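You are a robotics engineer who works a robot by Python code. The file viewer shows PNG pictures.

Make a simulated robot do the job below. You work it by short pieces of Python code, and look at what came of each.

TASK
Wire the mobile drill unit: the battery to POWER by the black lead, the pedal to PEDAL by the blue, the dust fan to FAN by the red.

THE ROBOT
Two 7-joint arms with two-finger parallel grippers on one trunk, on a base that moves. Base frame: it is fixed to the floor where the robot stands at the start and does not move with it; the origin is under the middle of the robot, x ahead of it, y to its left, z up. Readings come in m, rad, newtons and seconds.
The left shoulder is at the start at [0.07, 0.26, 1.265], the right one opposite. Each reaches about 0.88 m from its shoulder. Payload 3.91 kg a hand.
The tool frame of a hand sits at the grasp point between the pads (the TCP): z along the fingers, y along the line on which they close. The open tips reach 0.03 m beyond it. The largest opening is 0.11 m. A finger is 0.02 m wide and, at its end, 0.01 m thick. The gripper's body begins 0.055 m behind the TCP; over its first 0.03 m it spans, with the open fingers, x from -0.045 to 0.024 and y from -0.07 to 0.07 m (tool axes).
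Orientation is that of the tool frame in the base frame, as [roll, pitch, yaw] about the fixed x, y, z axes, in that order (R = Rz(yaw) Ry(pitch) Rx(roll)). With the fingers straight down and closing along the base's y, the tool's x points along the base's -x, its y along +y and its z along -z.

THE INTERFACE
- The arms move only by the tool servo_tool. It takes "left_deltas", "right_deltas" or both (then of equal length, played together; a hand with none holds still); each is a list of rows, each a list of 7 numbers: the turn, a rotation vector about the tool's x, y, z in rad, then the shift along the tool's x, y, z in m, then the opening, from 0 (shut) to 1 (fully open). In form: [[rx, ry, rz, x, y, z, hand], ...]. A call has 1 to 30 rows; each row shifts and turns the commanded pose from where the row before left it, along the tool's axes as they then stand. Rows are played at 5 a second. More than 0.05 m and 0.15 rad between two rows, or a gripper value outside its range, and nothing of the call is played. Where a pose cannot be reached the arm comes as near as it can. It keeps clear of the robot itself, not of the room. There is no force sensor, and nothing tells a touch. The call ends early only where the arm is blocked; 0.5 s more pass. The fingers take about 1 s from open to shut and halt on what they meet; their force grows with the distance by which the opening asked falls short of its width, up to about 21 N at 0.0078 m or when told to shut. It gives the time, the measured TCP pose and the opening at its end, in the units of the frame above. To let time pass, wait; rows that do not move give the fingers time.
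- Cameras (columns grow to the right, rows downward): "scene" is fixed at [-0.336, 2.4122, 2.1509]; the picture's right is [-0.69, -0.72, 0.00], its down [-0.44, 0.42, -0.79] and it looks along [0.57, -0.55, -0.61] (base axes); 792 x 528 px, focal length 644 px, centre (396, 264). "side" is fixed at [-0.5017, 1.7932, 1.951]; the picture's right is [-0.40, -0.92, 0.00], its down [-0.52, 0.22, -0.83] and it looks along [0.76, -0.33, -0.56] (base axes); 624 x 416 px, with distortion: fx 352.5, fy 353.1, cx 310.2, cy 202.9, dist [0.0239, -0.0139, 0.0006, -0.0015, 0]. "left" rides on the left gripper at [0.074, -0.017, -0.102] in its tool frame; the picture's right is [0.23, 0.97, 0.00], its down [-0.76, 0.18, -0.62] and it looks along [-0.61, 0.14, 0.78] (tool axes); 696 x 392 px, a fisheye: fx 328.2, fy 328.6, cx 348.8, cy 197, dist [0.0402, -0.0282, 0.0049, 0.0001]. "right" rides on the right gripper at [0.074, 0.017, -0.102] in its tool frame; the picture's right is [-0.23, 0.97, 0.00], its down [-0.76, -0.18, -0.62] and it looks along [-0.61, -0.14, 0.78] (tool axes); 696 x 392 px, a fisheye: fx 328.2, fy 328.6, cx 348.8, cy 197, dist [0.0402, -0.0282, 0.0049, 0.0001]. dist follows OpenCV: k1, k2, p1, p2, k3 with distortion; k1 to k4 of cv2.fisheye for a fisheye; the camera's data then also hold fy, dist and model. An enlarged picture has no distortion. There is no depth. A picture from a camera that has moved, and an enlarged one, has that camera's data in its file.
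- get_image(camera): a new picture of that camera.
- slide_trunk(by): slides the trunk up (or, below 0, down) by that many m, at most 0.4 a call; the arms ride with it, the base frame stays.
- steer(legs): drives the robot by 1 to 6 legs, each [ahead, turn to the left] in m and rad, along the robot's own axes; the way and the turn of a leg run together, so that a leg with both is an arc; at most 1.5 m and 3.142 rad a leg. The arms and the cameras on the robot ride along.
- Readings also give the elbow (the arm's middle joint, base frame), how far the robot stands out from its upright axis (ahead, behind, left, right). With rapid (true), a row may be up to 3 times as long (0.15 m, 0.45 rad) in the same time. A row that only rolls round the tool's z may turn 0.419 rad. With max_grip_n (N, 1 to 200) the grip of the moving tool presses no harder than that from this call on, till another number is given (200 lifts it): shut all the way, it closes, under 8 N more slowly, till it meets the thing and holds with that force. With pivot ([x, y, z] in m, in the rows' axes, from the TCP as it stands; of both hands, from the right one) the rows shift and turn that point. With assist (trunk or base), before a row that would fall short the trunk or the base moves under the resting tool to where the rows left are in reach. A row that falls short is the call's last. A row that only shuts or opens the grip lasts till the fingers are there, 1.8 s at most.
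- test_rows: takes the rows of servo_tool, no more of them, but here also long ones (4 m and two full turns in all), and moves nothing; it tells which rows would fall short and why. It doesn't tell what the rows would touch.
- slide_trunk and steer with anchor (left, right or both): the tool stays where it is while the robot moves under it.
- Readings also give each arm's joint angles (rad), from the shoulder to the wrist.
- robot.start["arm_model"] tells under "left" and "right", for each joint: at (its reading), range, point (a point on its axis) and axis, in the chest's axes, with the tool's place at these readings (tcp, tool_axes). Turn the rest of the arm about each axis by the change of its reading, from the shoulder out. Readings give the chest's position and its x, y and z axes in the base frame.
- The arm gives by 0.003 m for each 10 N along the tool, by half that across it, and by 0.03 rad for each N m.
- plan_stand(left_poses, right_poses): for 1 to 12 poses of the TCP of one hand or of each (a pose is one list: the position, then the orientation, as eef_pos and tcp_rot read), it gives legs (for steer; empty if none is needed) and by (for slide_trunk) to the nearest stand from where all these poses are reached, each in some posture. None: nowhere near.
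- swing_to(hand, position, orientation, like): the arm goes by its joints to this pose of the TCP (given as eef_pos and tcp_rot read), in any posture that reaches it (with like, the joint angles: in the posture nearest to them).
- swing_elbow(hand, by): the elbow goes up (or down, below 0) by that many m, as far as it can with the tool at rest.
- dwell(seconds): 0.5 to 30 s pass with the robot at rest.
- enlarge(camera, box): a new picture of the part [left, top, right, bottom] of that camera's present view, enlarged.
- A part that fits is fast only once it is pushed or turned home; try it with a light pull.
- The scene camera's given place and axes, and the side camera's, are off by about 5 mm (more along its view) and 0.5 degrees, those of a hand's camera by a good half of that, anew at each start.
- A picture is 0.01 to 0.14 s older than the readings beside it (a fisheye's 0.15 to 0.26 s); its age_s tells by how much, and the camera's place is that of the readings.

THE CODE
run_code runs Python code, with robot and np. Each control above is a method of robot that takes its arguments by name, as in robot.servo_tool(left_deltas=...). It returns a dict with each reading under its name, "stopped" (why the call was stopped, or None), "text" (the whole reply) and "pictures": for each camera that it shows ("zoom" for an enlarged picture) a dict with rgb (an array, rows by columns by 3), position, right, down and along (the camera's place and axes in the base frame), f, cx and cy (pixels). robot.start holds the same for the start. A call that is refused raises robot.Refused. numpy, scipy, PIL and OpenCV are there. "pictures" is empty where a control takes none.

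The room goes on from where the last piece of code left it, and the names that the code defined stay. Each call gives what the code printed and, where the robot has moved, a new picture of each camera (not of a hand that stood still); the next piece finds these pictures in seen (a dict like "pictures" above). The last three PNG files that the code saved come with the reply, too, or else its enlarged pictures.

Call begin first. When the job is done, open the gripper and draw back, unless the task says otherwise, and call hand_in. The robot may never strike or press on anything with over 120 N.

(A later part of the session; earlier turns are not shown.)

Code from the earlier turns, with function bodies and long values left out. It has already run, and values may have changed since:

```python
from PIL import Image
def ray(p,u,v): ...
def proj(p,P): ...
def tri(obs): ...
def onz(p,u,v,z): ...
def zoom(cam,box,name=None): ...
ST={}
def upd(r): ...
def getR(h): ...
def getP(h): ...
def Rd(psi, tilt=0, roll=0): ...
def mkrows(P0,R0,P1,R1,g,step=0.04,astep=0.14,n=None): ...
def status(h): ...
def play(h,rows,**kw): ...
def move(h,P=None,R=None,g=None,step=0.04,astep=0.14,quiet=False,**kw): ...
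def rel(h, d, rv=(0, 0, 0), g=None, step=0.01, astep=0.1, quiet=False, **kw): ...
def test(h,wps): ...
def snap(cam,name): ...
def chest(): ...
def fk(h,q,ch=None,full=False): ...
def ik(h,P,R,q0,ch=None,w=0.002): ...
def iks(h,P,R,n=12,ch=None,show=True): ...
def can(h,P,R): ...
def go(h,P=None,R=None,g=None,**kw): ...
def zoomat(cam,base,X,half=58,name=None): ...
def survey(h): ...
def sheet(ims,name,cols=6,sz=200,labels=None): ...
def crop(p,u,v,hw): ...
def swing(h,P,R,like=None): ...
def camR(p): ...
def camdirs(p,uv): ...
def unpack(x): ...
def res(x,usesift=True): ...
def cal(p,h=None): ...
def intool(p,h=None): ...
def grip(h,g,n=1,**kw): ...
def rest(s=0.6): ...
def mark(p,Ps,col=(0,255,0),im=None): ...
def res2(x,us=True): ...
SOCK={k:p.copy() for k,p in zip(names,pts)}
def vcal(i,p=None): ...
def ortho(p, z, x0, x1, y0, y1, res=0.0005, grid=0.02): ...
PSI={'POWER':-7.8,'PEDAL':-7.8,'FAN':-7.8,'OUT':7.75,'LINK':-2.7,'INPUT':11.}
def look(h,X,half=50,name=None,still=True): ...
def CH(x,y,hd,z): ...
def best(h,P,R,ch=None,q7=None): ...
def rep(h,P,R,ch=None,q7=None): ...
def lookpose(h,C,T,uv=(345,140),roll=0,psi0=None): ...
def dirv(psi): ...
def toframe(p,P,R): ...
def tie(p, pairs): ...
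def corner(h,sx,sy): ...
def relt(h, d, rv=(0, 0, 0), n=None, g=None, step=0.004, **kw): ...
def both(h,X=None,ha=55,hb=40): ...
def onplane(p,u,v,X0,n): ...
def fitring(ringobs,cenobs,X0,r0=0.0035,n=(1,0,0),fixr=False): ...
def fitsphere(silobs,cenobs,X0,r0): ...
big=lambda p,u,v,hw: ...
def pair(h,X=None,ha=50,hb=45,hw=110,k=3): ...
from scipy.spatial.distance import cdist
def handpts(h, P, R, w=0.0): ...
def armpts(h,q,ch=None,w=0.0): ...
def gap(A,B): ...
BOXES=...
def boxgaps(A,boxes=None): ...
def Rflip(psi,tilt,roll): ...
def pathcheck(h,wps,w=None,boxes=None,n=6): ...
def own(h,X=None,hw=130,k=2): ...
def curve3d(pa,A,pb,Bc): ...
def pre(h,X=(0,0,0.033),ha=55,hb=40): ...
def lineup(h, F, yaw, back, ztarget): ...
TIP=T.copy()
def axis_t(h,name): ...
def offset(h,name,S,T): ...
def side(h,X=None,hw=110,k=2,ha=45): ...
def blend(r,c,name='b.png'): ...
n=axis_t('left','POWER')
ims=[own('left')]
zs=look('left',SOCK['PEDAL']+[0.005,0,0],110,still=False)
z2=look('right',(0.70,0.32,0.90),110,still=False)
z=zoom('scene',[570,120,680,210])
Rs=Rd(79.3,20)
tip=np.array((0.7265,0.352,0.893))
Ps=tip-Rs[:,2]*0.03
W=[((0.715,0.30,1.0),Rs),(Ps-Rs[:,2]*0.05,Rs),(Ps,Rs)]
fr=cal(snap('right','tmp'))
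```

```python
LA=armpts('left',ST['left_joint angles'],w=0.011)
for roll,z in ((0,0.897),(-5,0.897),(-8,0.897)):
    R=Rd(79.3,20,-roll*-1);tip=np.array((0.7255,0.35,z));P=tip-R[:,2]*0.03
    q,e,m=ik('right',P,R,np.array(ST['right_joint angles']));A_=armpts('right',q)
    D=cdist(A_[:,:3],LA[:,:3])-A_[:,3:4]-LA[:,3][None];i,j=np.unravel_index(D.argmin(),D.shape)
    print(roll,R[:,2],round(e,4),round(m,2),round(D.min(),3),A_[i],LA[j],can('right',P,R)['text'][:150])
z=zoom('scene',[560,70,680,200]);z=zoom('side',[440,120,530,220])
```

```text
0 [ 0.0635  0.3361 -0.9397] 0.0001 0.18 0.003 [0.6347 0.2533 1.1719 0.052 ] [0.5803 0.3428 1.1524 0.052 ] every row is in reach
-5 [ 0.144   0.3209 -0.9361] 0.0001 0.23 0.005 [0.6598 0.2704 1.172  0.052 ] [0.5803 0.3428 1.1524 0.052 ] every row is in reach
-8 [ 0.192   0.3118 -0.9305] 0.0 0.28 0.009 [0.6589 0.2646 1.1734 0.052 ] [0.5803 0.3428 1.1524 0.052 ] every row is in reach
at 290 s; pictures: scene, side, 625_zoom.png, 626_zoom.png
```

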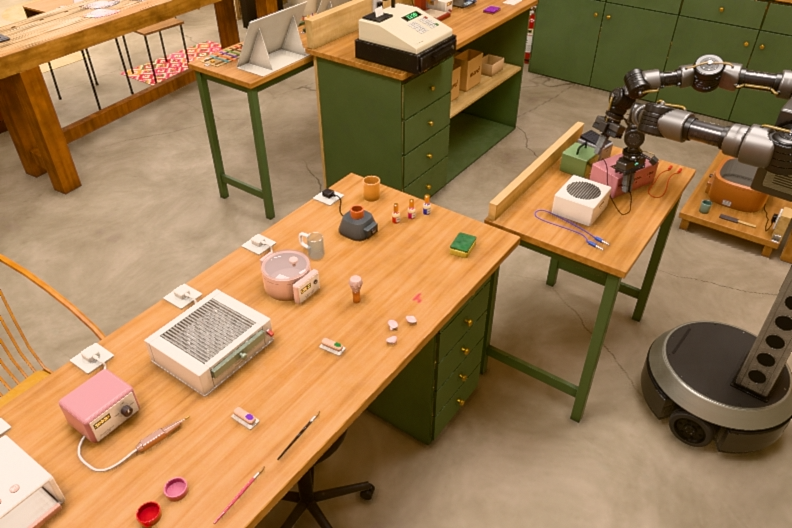

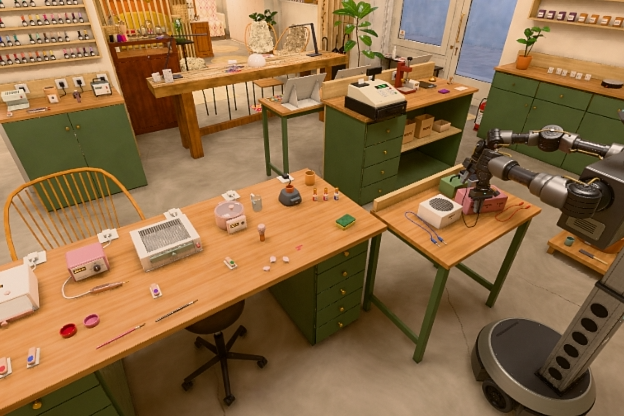

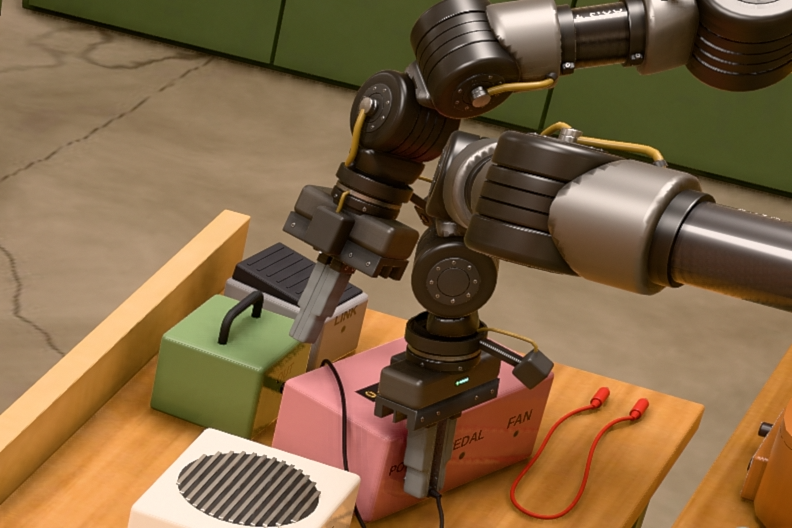

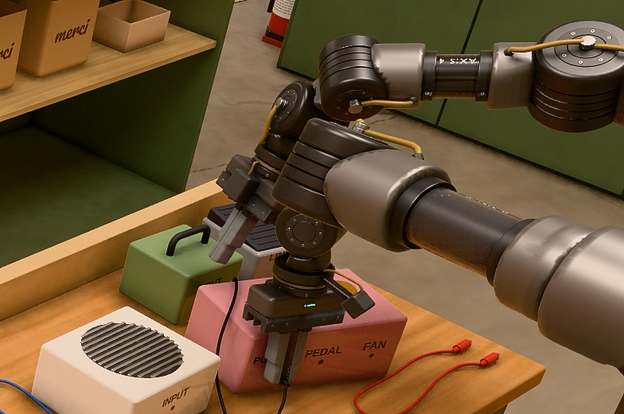

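```python
Rs=Rd(79.3,30);tip=np.array((0.7255,0.352,0.897));Ps=tip-Rs[:,2]*0.03
W=[(Ps-Rs[:,2]*0.045,Rs),(Ps,Rs)]
pathcheck('right',W,w=0,n=3)
for P,R in W:
    if not go('right',P,R,step=0.008): break
ims=[own('left')]
for d in (0.003,0.003):
    rel('right',-dirv(-10.7)*d,step=0.001);ims.append(own('left'))
status('left');sheet(ims,'a.png',cols=4,sz=345)
```

```text
[0.7185 0.3152 0.962 ] err 0.0000 margin 0.35 gap 0.018 {'drill': 0.019, 'batt': 0.033} [ 1.49  0.07 -1.73  0.83 -0.92  0.29  1.15]
[0.7227 0.3373 0.923 ] err 0.0000 margin 0.35 gap 0.023 {'drill': -0.004, 'knob': 0.031, 'batt': 0.005, 'handle': 0.033} [ 1.44 -0.05 -1.83  0.62 -0.85  0.38  1.12]
right P [0.7184 0.3145 0.9611] psi 79.4 z [ 0.0888  0.488  -0.8683] grip 0.0004 q [1.541, 0.066, -1.888, 0.871, -0.803, 0.379, 1.265] elb [0.5017, 0.0422, 1.2457]
right P [0.7232 0.3369 0.9227] psi 79.4 z [ 0.0899  0.494  -0.8648] grip 0.0004 q [1.464, -0.042, -1.937, 0.675, -0.752, 0.435, 1.223] elb [0.4951, 0.0841, 1.2177]
right P [0.7207 0.3374 0.9236] psi 79.4 z [ 0.0899  0.494  -0.8648] grip 0.0004 q [1.466, -0.033, -1.927, 0.7, -0.756, 0.417, 1.229] elb [0.4962, 0.0787, 1.2191]
right P [0.7193 0.3377 0.9238] psi 79.3 z [ 0.0963  0.4919 -0.8653] grip 0.0004 q [1.466, -0.026, -1.92, 0.717, -0.756, 0.398, 1.234] elb [0.4938, 0.0757, 1.2177]
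left P [0.5626 0.3554 0.8869] psi -10.9 z [-0.1143  0.0236 -0.9932] grip 0.0107 q [1.522, -0.021, -1.976, 1.18, -1.248, 0.197, 2.496] elb [0.4517, 0.5182, 1.2373]
at 295 s; pictures: scene, right, side, a.png
```

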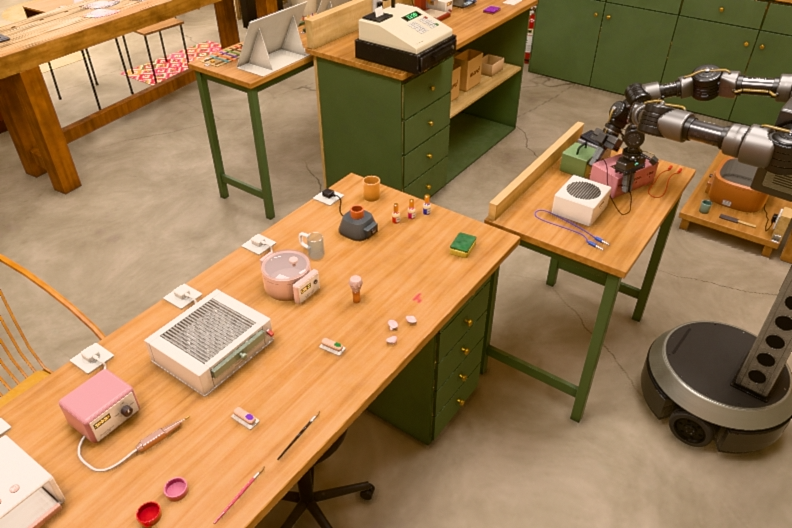

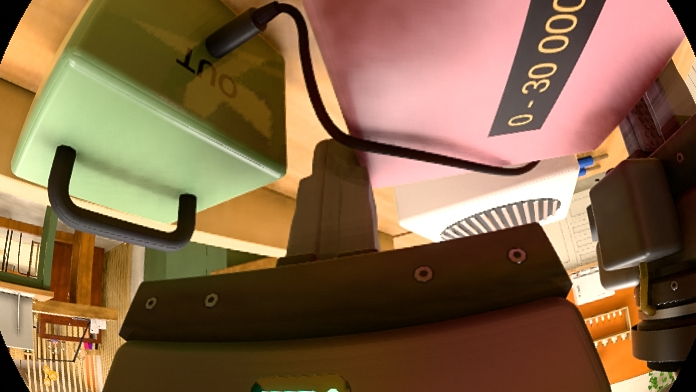

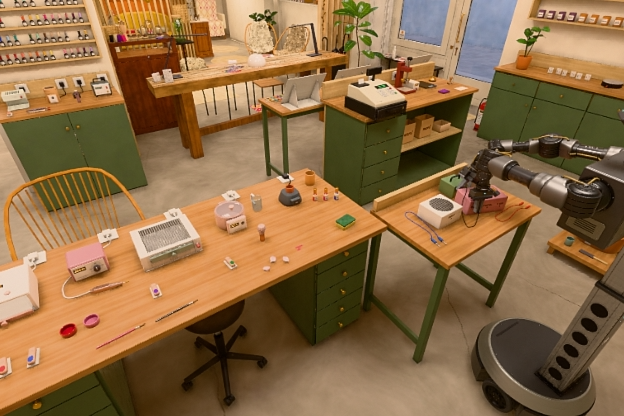

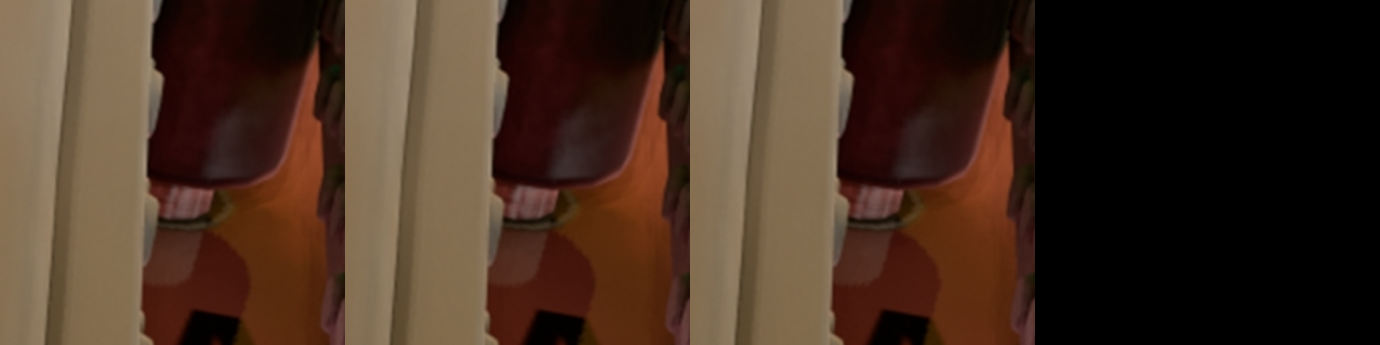

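```python
rel('right',-dirv(-10.7)*0.001,step=0.001)
n=axis_t('left','POWER');ims=[]
for d in (0.003,0.002,0.002,0.002):
    relt('left',n*d,n=3);ims.append(own('left'))
status('right');sheet(ims,'a.png',cols=4,sz=345)
```

```text
right P [0.7188 0.3379 0.9239] psi 79.3 z [ 0.0986  0.4932 -0.8643] grip 0.0004 q [1.466, -0.021, -1.915, 0.73, -0.756, 0.387, 1.236] elb [0.4939, 0.0749, 1.2175]
left P [0.5625 0.3554 0.8871] psi -10.9 z [-0.1231  0.0254 -0.9921] grip 0.0107 q [1.52, -0.03, -1.979, 1.162, -1.255, 0.211, 2.485] elb [0.4492, 0.5173, 1.2356]
left P [0.5642 0.3548 0.8865] psi -11.0 z [-0.12    0.0259 -0.9924] grip 0.0107 q [1.52, -0.033, -1.981, 1.15, -1.253, 0.215, 2.478] elb [0.4545, 0.5152, 1.2393]
left P [0.5662 0.3552 0.8876] psi -11.2 z [-0.1177  0.0217 -0.9928] grip 0.0107 q [1.52, -0.035, -1.983, 1.145, -1.25, 0.213, 2.471] elb [0.4493, 0.5156, 1.2397]
left P [0.5673 0.3563 0.8859] psi -11.3 z [-0.1173  0.024  -0.9928] grip 0.0106 q [1.52, -0.037, -1.984, 1.14, -1.25, 0.215, 2.466] elb [0.4493, 0.5156, 1.2397]
right P [0.7205 0.3363 0.9234] psi 79.0 z [ 0.1083  0.4878 -0.8662] grip 0.0004 q [1.466, -0.023, -1.916, 0.724, -0.754, 0.382, 1.237] elb [0.4939, 0.0749, 1.2175]
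at 301 s; pictures: scene, left, side, a.png
```

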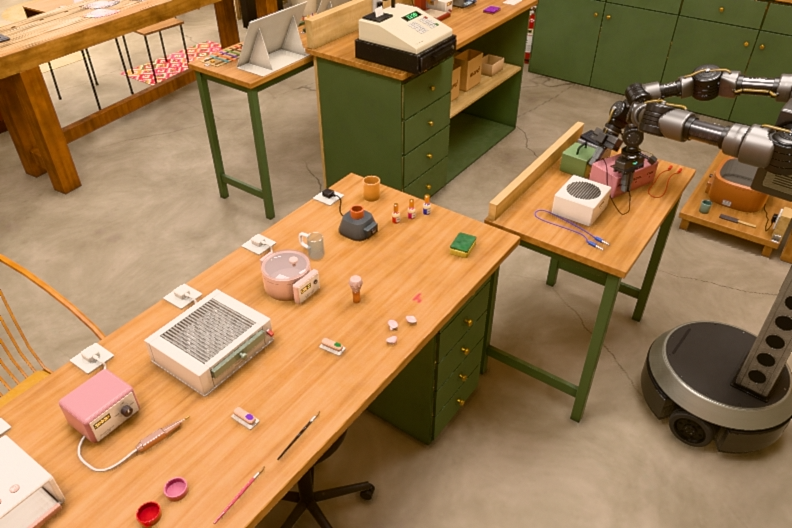

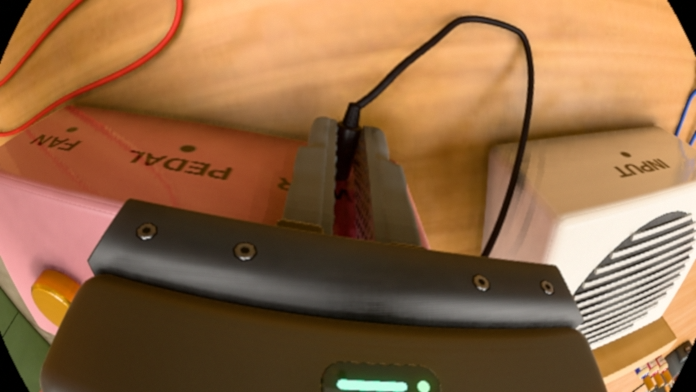

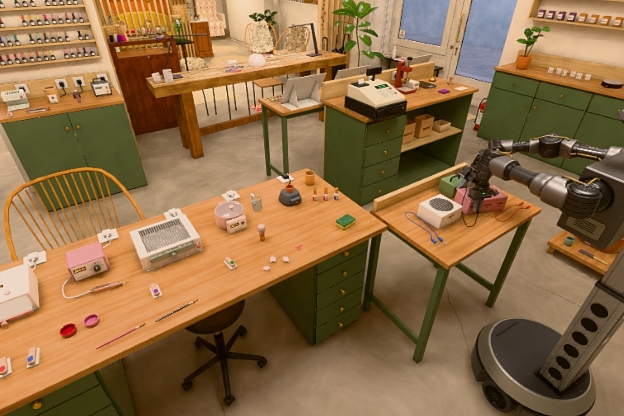

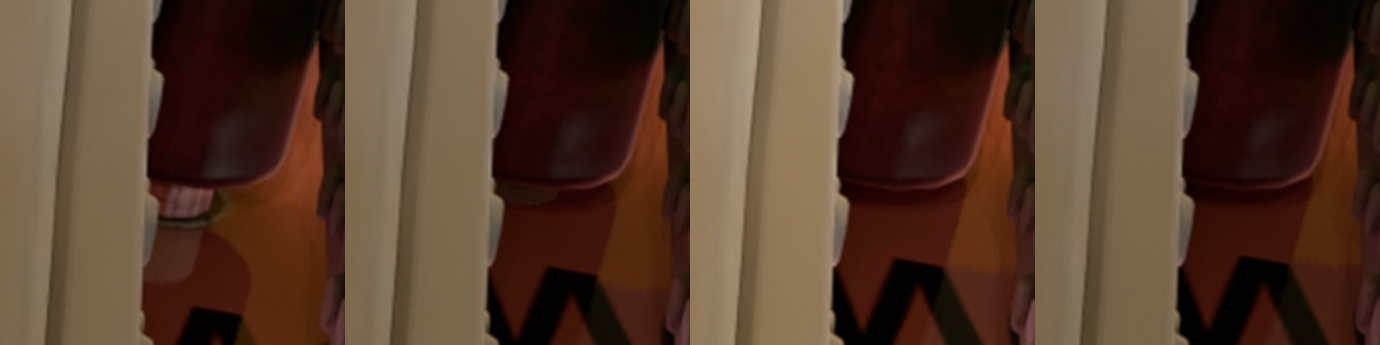

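```python
ims=[]
relt('left',-n*0.003,n=3);rel('right',dirv(-10.7)*0.006,step=0.002);ims.append(own('left'))
relt('left',-n*0.002,n=3);ims.append(own('left'))
relt('left',-n*0.0025,n=3);ims.append(own('left'))
relt('left',n*0.003,n=3);ims.append(own('left'))
sheet(ims,'a.png',cols=4,sz=345)
go('right',getP('right')-Rs[:,2]*0.06,Rs,step=0.015)
go('right',(0.66,0.18,1.05),Rs,step=0.03);grip('right',1.0,2)
P,R,a=lookpose('right',(0.485,0.03,1.05),SOCK['POWER']);pathcheck('right',[(P,R)],n=3);go('right',P,R)
A,B=pair('left',TIP+[0.006,0,0])
```

```text
left P [0.5674 0.3563 0.8859] psi -11.3 z [-0.1153  0.0236 -0.993 ] grip 0.0106 q [1.52, -0.033, -1.981, 1.145, -1.248, 0.211, 2.47] elb [0.4529, 0.5137, 1.2391]
right P [0.7219 0.337  0.9224] psi 79.3 z [ 0.0935  0.4933 -0.8648] grip 0.0004 q [1.464, -0.04, -1.932, 0.679, -0.756, 0.426, 1.222] elb [0.4947, 0.0831, 1.2161]
left P [0.5676 0.3547 0.8868] psi -11.0 z [-0.109   0.0195 -0.9938] grip 0.0107 q [1.52, -0.031, -1.977, 1.152, -1.248, 0.202, 2.478] elb [0.4524, 0.516, 1.2373]
left P [0.566  0.355  0.8874] psi -11.0 z [-0.1106  0.0221 -0.9936] grip 0.0107 q [1.52, -0.026, -1.976, 1.162, -1.25, 0.199, 2.485] elb [0.4501, 0.5161, 1.2402]
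left P [0.5663 0.3551 0.8874] psi -10.9 z [-0.1134  0.0234 -0.9933] grip 0.0107 q [1.518, -0.031, -1.977, 1.148, -1.25, 0.206, 2.477] elb [0.4513, 0.5177, 1.2358]
right P [0.7148 0.3092 0.9734] psi 79.0 z [ 0.0962  0.491  -0.8658] grip 0.0004 q [1.55, 0.106, -1.838, 0.932, -0.836, 0.335, 1.265] elb [0.5052, 0.0301, 1.253]
right P [0.6614 0.1783 1.0505] psi 79.3 z [ 0.0914  0.499  -0.8618] grip 0.0004 q [1.667, 0.546, -1.705, 1.513, -0.972, 0.234, 1.344] elb [0.4823, -0.1346, 1.2974]
[0.5217 0.1516 1.0027] err 0.0000 margin 0.44 gap 0.083 {'knob': 0.045} [ 1.52  0.78 -1.65  2.08 -0.93 -0.05  1.48]
right P [0.5234 0.1514 1.0026] psi 83.2 z [ 0.068   0.5294 -0.8456] grip 0.1097 q [1.52, 0.782, -1.658, 2.079, -0.916, -0.051, 1.478] elb [0.4404, -0.2128, 1.2536]
at 314 s; pictures: scene, right, side, a.png, pair.png
```

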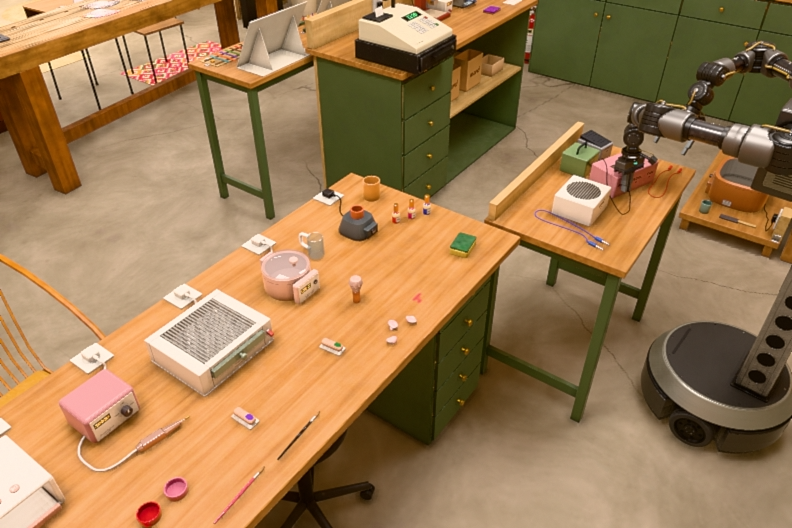

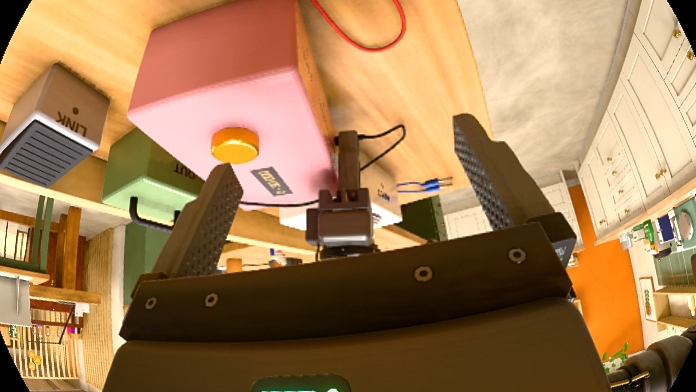

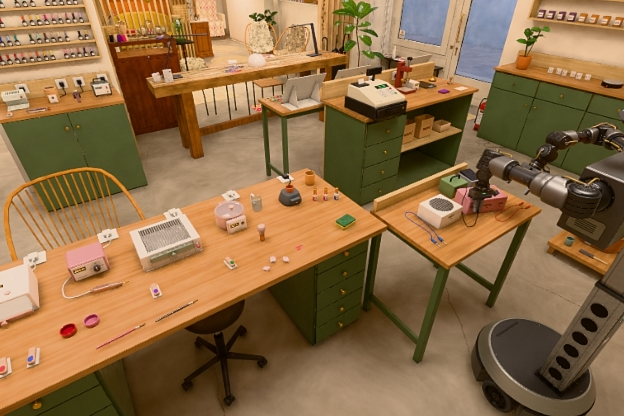

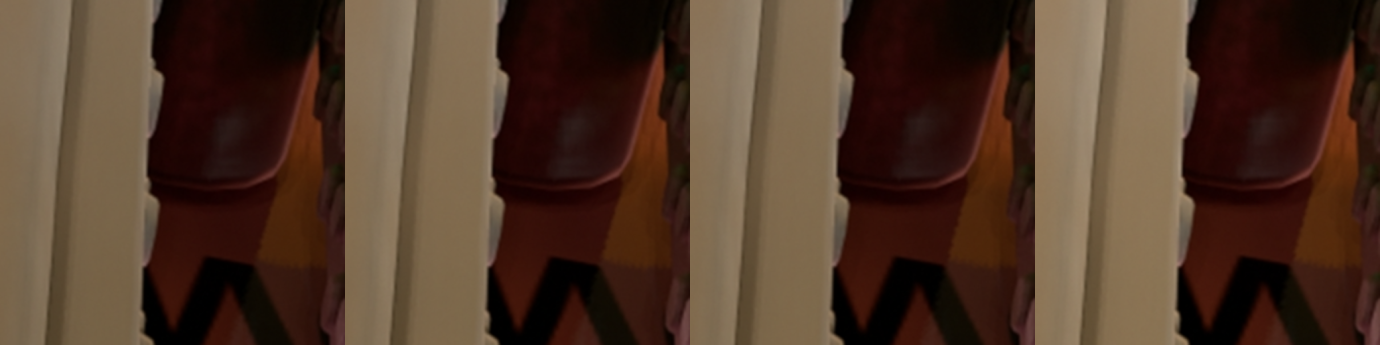

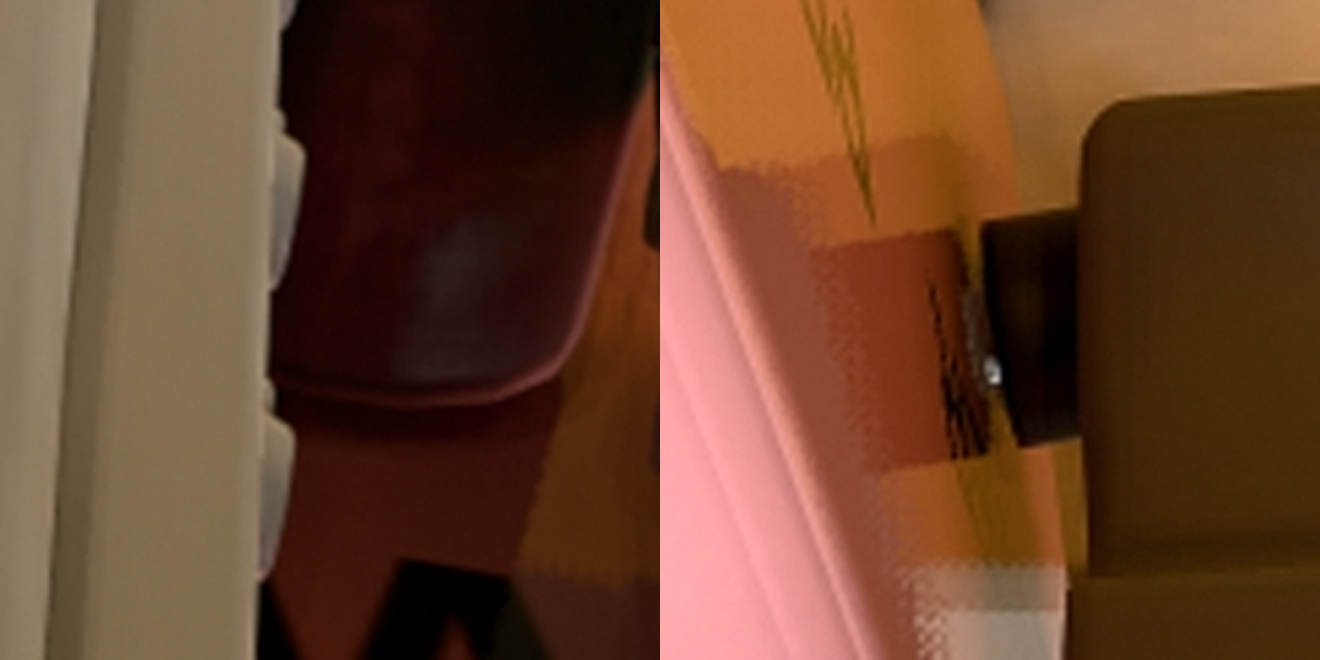

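```python
grip('left',0.22,4)
A,B=pair('left',TIP+[0.006,0,0]);Image.open('pair.png').save('a.png')
SOCK['POWER']=getP('left')+getR('left')@(TIP+[0.0058,0,0]);print(SOCK['POWER'])
SOCK['OUT']=SOCK['OUT']+dirv(7.75)*0.005
P,R,a=lookpose('right',(0.765,0.02,1.06),SOCK['OUT']);pathcheck('right',[((0.62,0.10,1.05),R),(P,R)],n=3)
go('right',(0.62,0.10,1.05),R);go('right',P,R)
z=look('right',SOCK['OUT'],40);u,v=proj(z,SOCK['OUT'])[0]
Image.fromarray(big(z,u,v,100)).save('b.png')
```

```text
[0.5823 0.3524 0.859 ]
[0.62 0.1  1.05] err 0.0000 margin 0.45 gap 0.121 {} [ 1.79  0.65 -1.9   1.58 -1.01  0.46  0.95]
[0.7643 0.141  0.9989] err 0.0000 margin 0.17 gap 0.149 {} [ 1.65  0.12 -2.39  0.54 -0.71  1.08  0.82]
right P [0.6186 0.0996 1.049 ] psi 100.9 z [-0.076   0.4283 -0.9004] grip 0.1097 q [1.705, 0.67, -1.728, 1.574, -1.141, 0.398, 0.906] elb [0.4612, -0.1774, 1.3082]
right P [0.7647 0.1416 0.9986] psi 100.5 z [-0.0849  0.423  -0.9022] grip 0.1097 q [1.611, 0.072, -2.389, 0.422, -0.812, 1.136, 0.723] elb [0.5066, 0.0335, 1.259]
at 319 s; pictures: scene, right, left, side, pair.png, a.png, b.png
```

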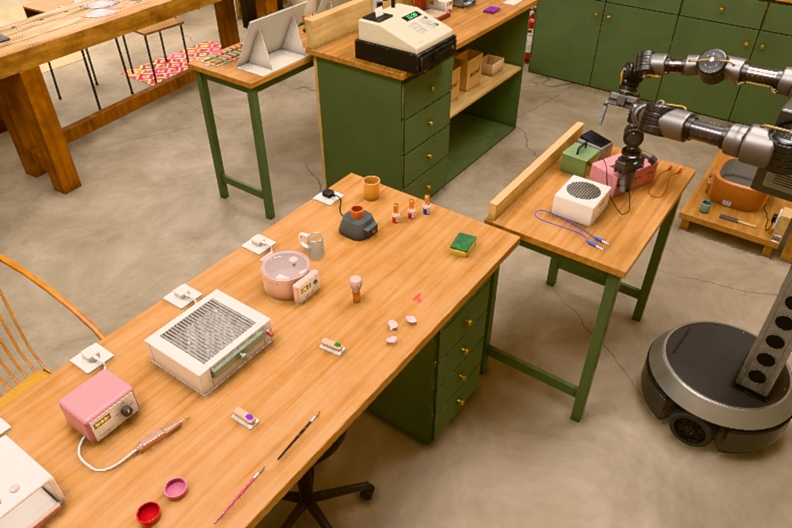

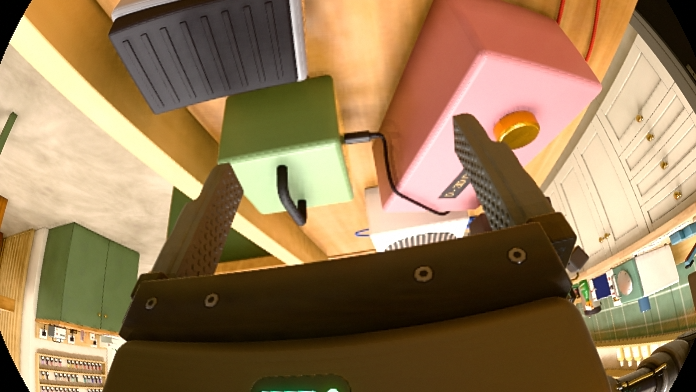

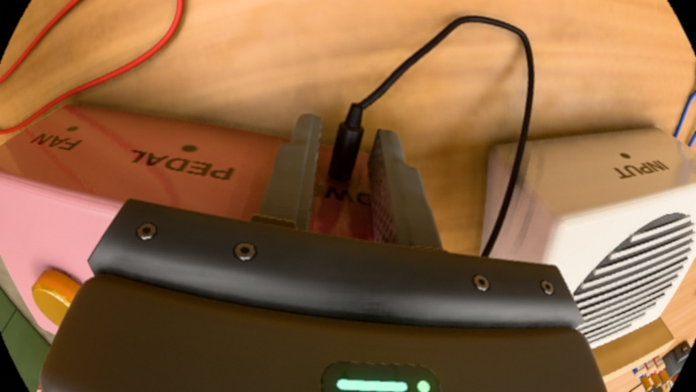

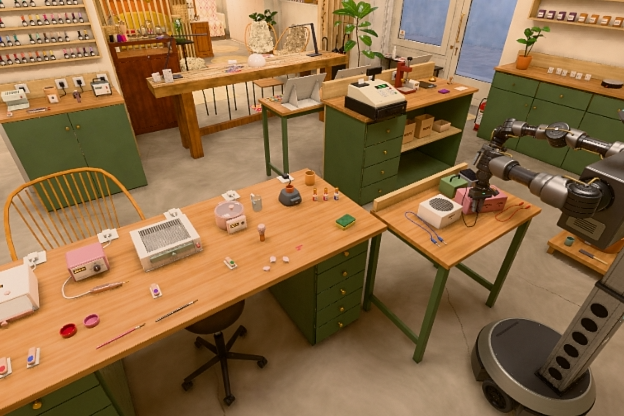

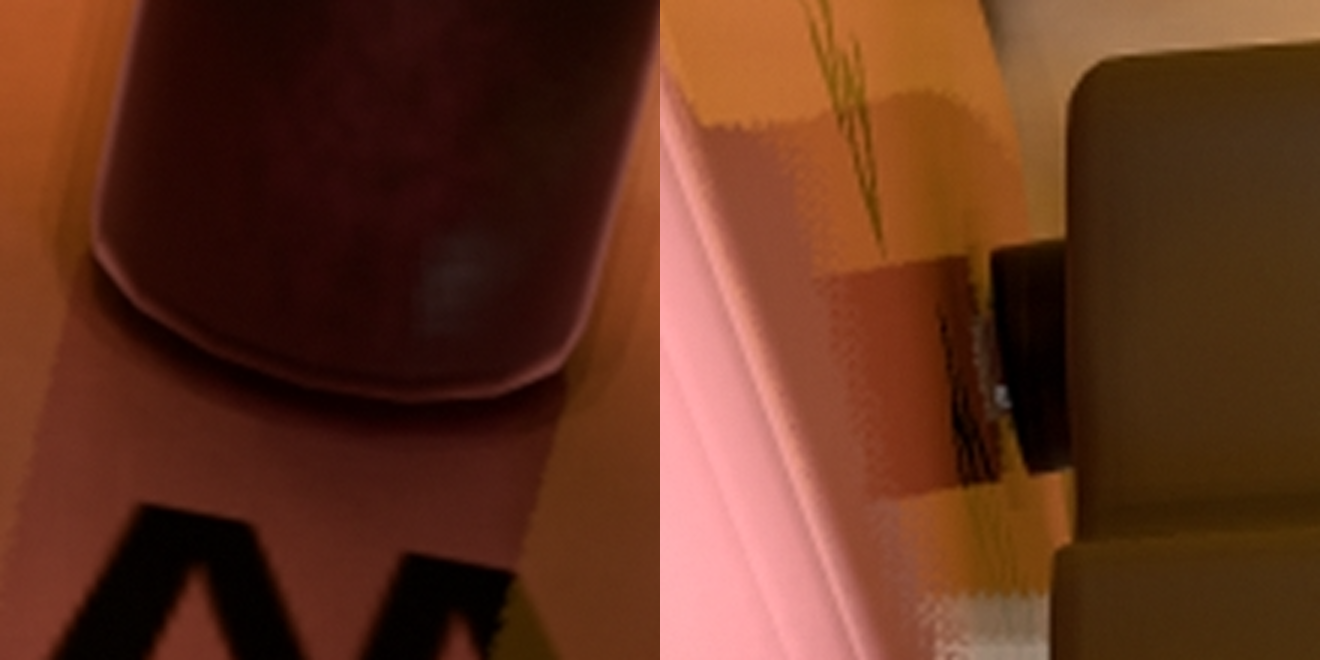

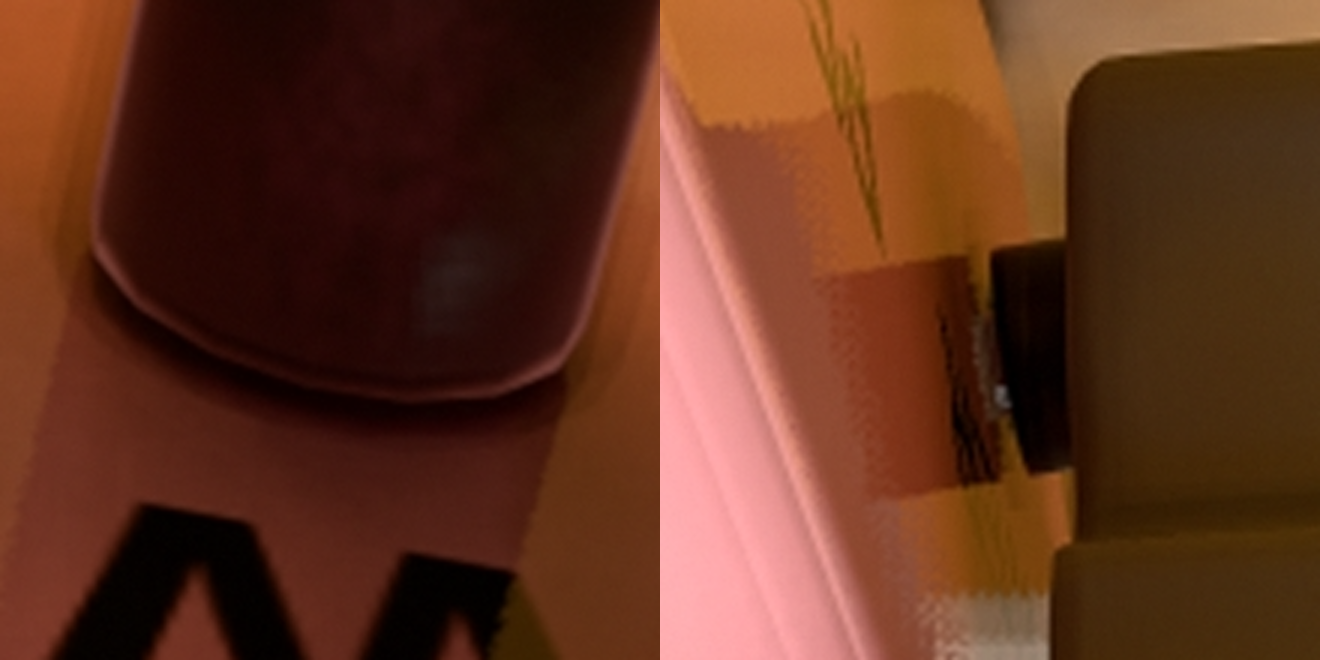

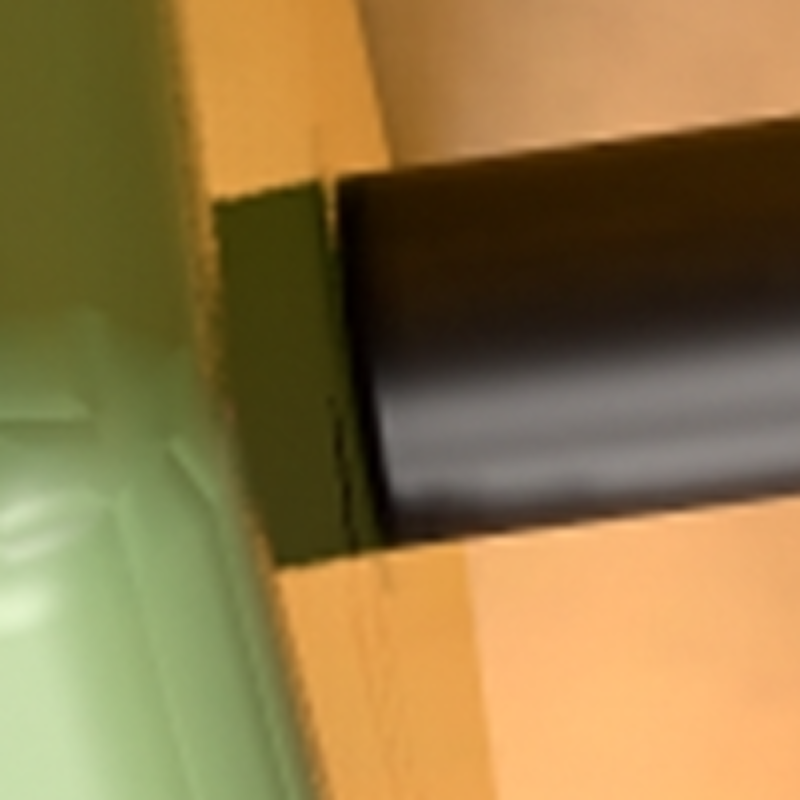

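```python
go('right',(0.70,0.17,1.04),Rs,g=0.0,step=0.03);grip('right',0.0,3)
tip=np.array((0.7275,0.352,0.897));Ps=tip-Rs[:,2]*0.03
W=[(Ps-Rs[:,2]*0.08,Rs),(Ps-Rs[:,2]*0.04,Rs),(Ps,Rs)]
for P,R in W:
    if not go('right',P,R,step=0.01): break
ims=[own('left')]
grip('left',0.13,2);grip('left',0.0,4)
rel('right',-dirv(-10.7)*0.008,step=0.001)
n=axis_t('left','POWER')
relt('left',n*0.005,n=4);ims.append(own('left'))
piv=[float(x) for x in TIP]
for a in (-3,3):
    relt('left',n*0.0012,n*np.radians(a),n=3,pivot=piv);ims.append(own('left'))
status('right');sheet(ims,'a.png',cols=4,sz=345)
```

```text
right P [0.7007 0.169  1.0415] psi 79.2 z [ 0.093   0.4916 -0.8658] grip 0.0 q [1.625, 0.487, -1.63, 1.286, -1.072, 0.284, 1.176] elb [0.4896, -0.1122, 1.2751]
right P [0.717  0.2991 0.992 ] psi 79.4 z [ 0.0918  0.4892 -0.8673] grip 0.0 q [1.566, 0.138, -1.726, 0.948, -0.955, 0.3, 1.201] elb [0.5075, 0.0179, 1.2513]
right P [0.7216 0.3177 0.958 ] psi 79.6 z [ 0.0978  0.4943 -0.8638] grip 0.0 q [1.508, 0.059, -1.758, 0.813, -0.904, 0.321, 1.157] elb [0.5043, 0.0468, 1.231]
right P [0.7247 0.3364 0.9232] psi 79.3 z [ 0.0929  0.4899 -0.8668] grip 0.0 q [1.452, -0.054, -1.824, 0.611, -0.864, 0.396, 1.114] elb [0.493, 0.0874, 1.2094]
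right P [0.7206 0.3364 0.9231] psi 79.1 z [ 0.1014  0.4865 -0.8678] grip 0.0 q [1.449, -0.026, -1.792, 0.682, -0.866, 0.333, 1.133] elb [0.4938, 0.0782, 1.2075]
left P [0.5691 0.3554 0.886 ] psi -11.1 z [-0.1181  0.0249 -0.9927] grip 0.0108 q [1.538, -0.037, -1.979, 1.148, -1.26, 0.227, 2.473] elb [0.4542, 0.5159, 1.2346]
left P [0.5684 0.3553 0.8869] psi -11.4 z [-0.1237 -0.0133 -0.9922] grip 0.0108 q [1.532, -0.01, -1.963, 1.161, -1.239, 0.232, 2.461] elb [0.4523, 0.5238, 1.2352]
left P [0.5694 0.3548 0.8874] psi -11.3 z [-0.1154  0.0081 -0.9933] grip 0.0107 q [1.534, -0.026, -1.969, 1.15, -1.251, 0.225, 2.468] elb [0.4522, 0.5185, 1.2353]
right P [0.7222 0.3354 0.9232] psi 79.0 z [ 0.1087  0.485  -0.8677] grip 0.0 q [1.449, -0.026, -1.794, 0.675, -0.864, 0.332, 1.131] elb [0.4949, 0.0764, 1.2086]
at 336 s; pictures: scene, right, left, side, a.png
```

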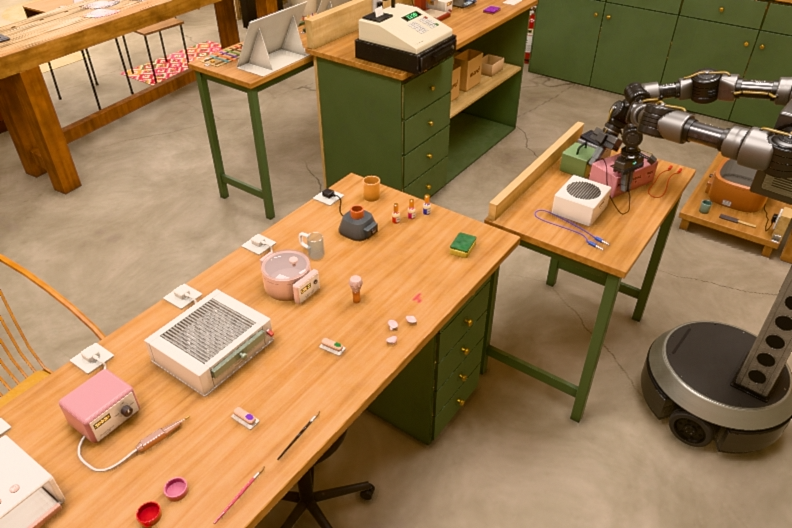

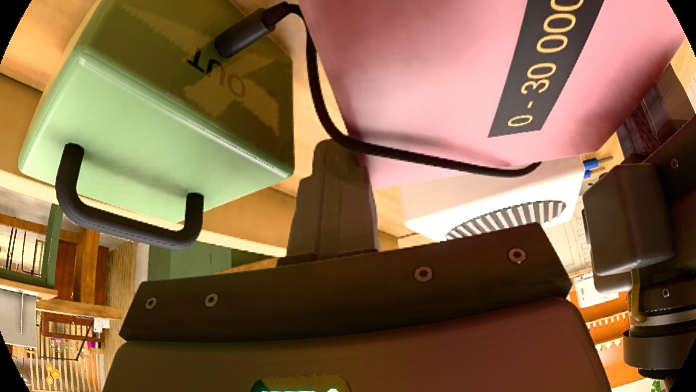

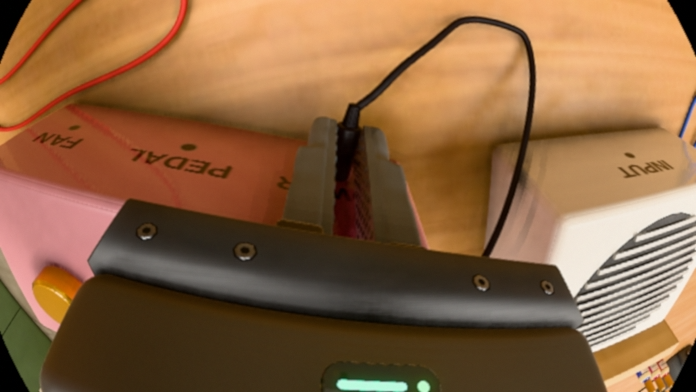

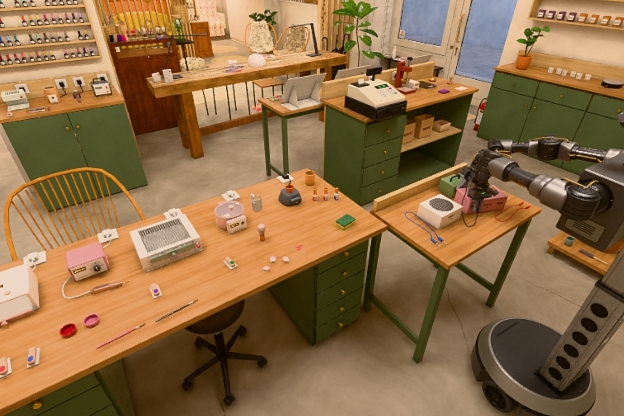

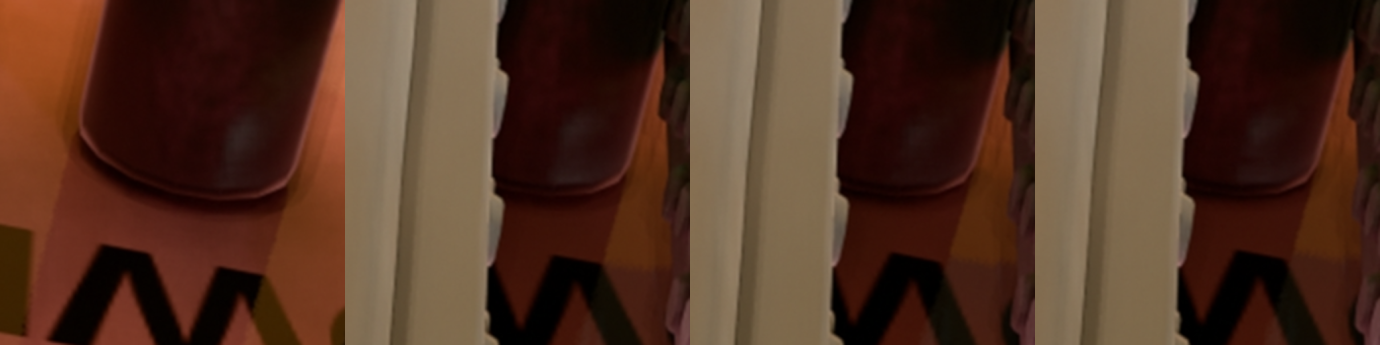

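```python
ims=[]
for a in (3,-3):
    relt('left',n*0.0003,n*np.radians(a),n=3,pivot=piv);ims.append(own('left'))
relt('left',-n*0.004,n=3);rel('right',dirv(-10.7)*0.007,step=0.002);relt('left',-n*0.001,n=1)
grip('left',0.22,4);ims.append(own('left'))
sheet(ims,'a.png',cols=4,sz=345)
go('right',getP('right')-Rs[:,2]*0.06,Rs,step=0.015)
go('right',(0.66,0.18,1.05),Rs,step=0.03);grip('right',1.0,2)
rel('left',(-0.003,0,0.035),step=0.007)
go('left',(0.52,0.42,1.0),Rd(-30),step=0.02)
P,R,a=lookpose('right',(0.50,0.05,1.04),SOCK['POWER']);go('right',P,R)
z=look('right',SOCK['POWER'],40);u,v=proj(z,SOCK['POWER'])[0]
Image.fromarray(big(z,u,v,100)).save('b.png')
```

```text
left P [0.5699 0.352  0.8858] psi -11.1 z [-0.1022  0.0593 -0.993 ] grip 0.0107 q [1.538, -0.063, -1.988, 1.133, -1.278, 0.209, 2.482] elb [0.4525, 0.5042, 1.2346]
left P [0.57   0.3523 0.8857] psi -11.3 z [-0.1044  0.0377 -0.9938] grip 0.0108 q [1.536, -0.047, -1.977, 1.143, -1.267, 0.209, 2.475] elb [0.4499, 0.5085, 1.2361]
left P [0.57   0.3524 0.8857] psi -11.3 z [-0.1056  0.0318 -0.9939] grip 0.0108 q [1.536, -0.038, -1.972, 1.154, -1.265, 0.206, 2.477] elb [0.4494, 0.5129, 1.234]
right P [0.7231 0.3354 0.9242] psi 79.4 z [ 0.0914  0.4884 -0.8678] grip 0.0 q [1.452, -0.049, -1.815, 0.625, -0.867, 0.382, 1.114] elb [0.4917, 0.0881, 1.2061]
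left P [0.5683 0.3527 0.8868] psi -11.2 z [-0.1066  0.0268 -0.9939] grip 0.0108 q [1.534, -0.037, -1.97, 1.148, -1.262, 0.209, 2.475] elb [0.4498, 0.5135, 1.2328]
right P [0.7175 0.3064 0.9761] psi 79.0 z [ 0.0968  0.4891 -0.8668] grip 0.0 q [1.527, 0.106, -1.705, 0.89, -0.956, 0.283, 1.169] elb [0.5043, 0.0306, 1.2413]
right P [0.6616 0.1797 1.0487] psi 79.4 z [ 0.0932  0.4942 -0.8643] grip 0.0 q [1.628, 0.545, -1.607, 1.506, -1.058, 0.206, 1.318] elb [0.4833, -0.1344, 1.2781]
left P [0.5682 0.3544 0.9208] psi -10.7 z [-0.1089  0.0254 -0.9937] grip 0.0248 q [1.59, -0.021, -1.976, 1.211, -1.265, 0.246, 2.522] elb [0.452, 0.5201, 1.2683]
left P [0.5208 0.4202 0.9998] psi -30.1 z [-0.0035 -0.0021 -1.    ] grip 0.0248 q [1.824, 0.262, -1.957, 1.785, -1.211, 0.175, 2.447] elb [0.4263, 0.6235, 1.3391]
right P [0.5361 0.1697 0.9949] psi 82.0 z [ 0.0758  0.5223 -0.8494] grip 0.1093 q [1.464, 0.719, -1.559, 2.016, -0.995, -0.068, 1.492] elb [0.4546, -0.1914, 1.2278]
at 353 s; pictures: scene, right, left, side, a.png, b.png
```

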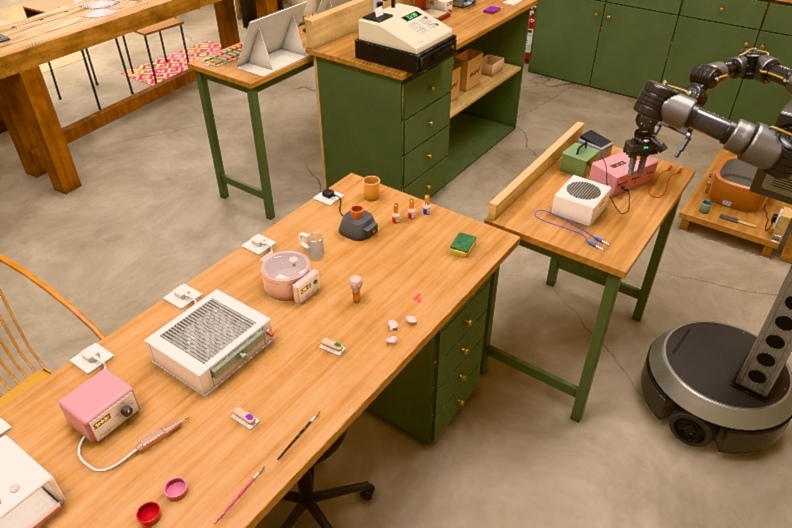

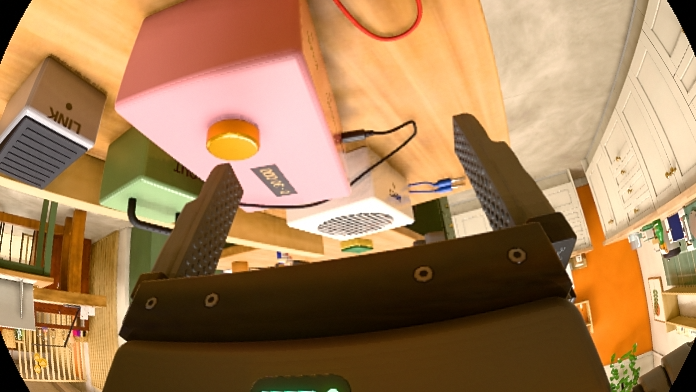

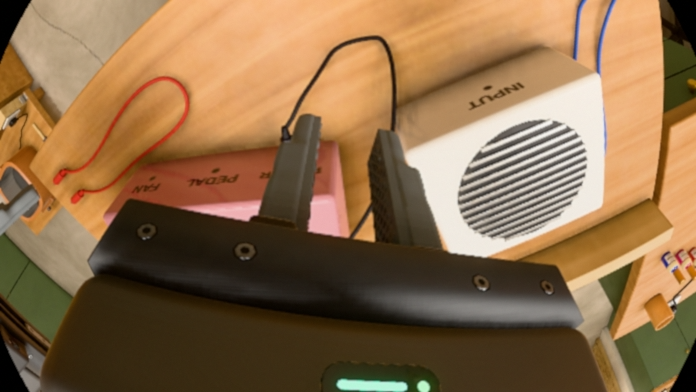

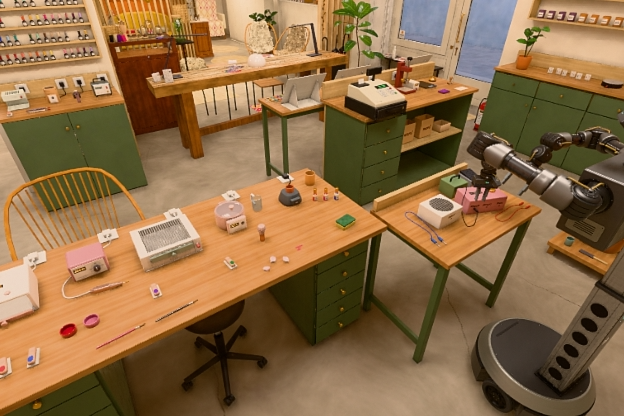

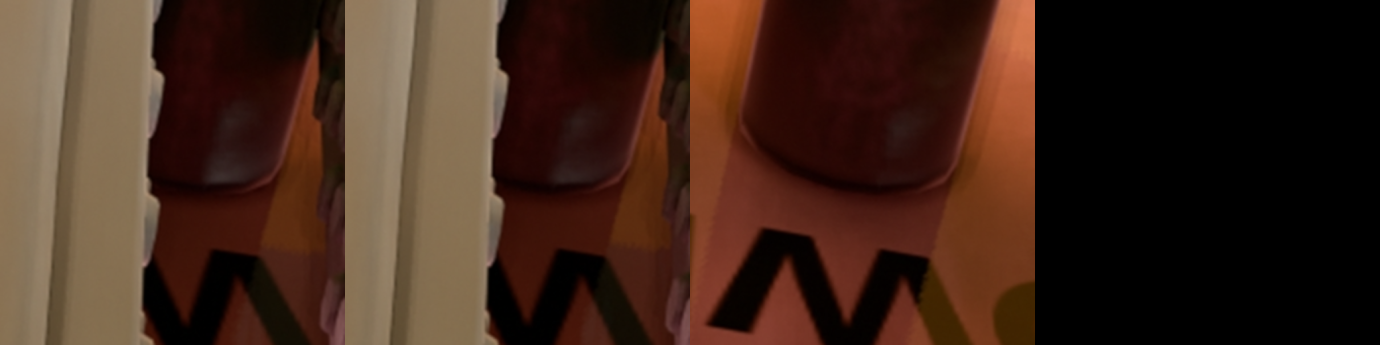

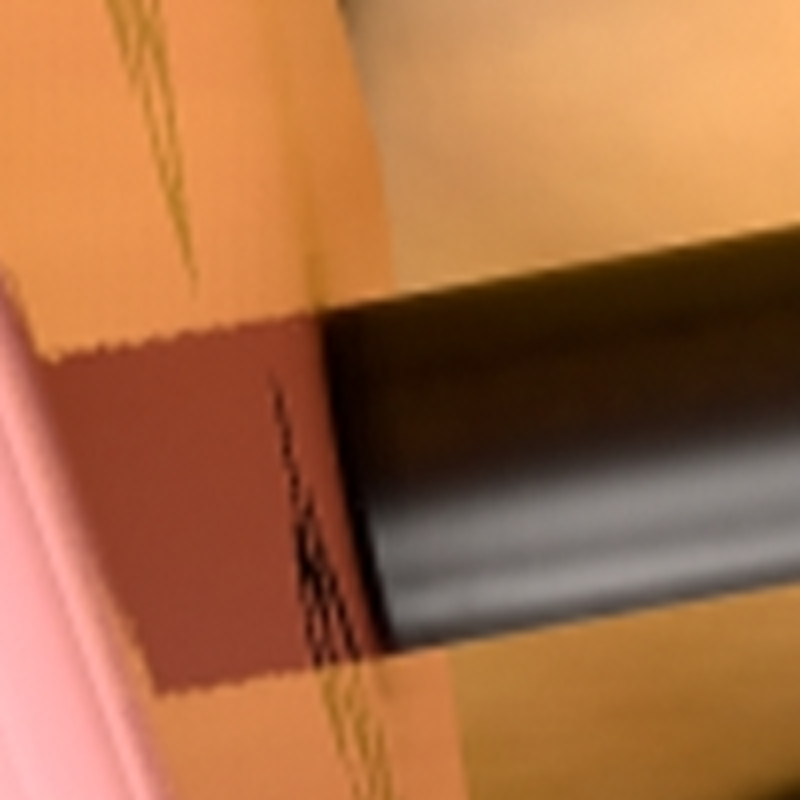

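```python
go('left',(0.50,0.60,1.0),Rd(-120));go('left',(0.485,0.665,0.91),Rd(-172),g=0.3)
z=look('left',(0.478,0.68,0.827),85,'u1')
P,R,a=lookpose('right',(0.40,0.16,1.04),(0.48,0.66,0.83));pathcheck('right',[(P,R)],n=3)
```

```text
left P [0.4991 0.5996 0.9982] psi -120.2 z [ 0.003 -0.004 -1.   ] grip 0.0248 q [1.948, 0.653, -2.192, 1.899, -1.112, 0.159, 0.557] elb [0.349, 0.7571, 1.3589]
left P [0.4845 0.6667 0.9105] psi -171.9 z [-0.0055  0.0029 -1.    ] grip 0.0328 q [1.707, 0.792, -2.166, 1.772, -1.07, -0.002, -0.586] elb [0.33, 0.7988, 1.288]
[0.4264 0.2891 1.0084] err 0.0000 margin 0.27 gap 0.281 {'knob': 0.043} [ 1.45  0.47 -1.63  2.24 -0.87 -0.33  1.74]
at 358 s; pictures: scene, left, side, 751_zoom.png
```

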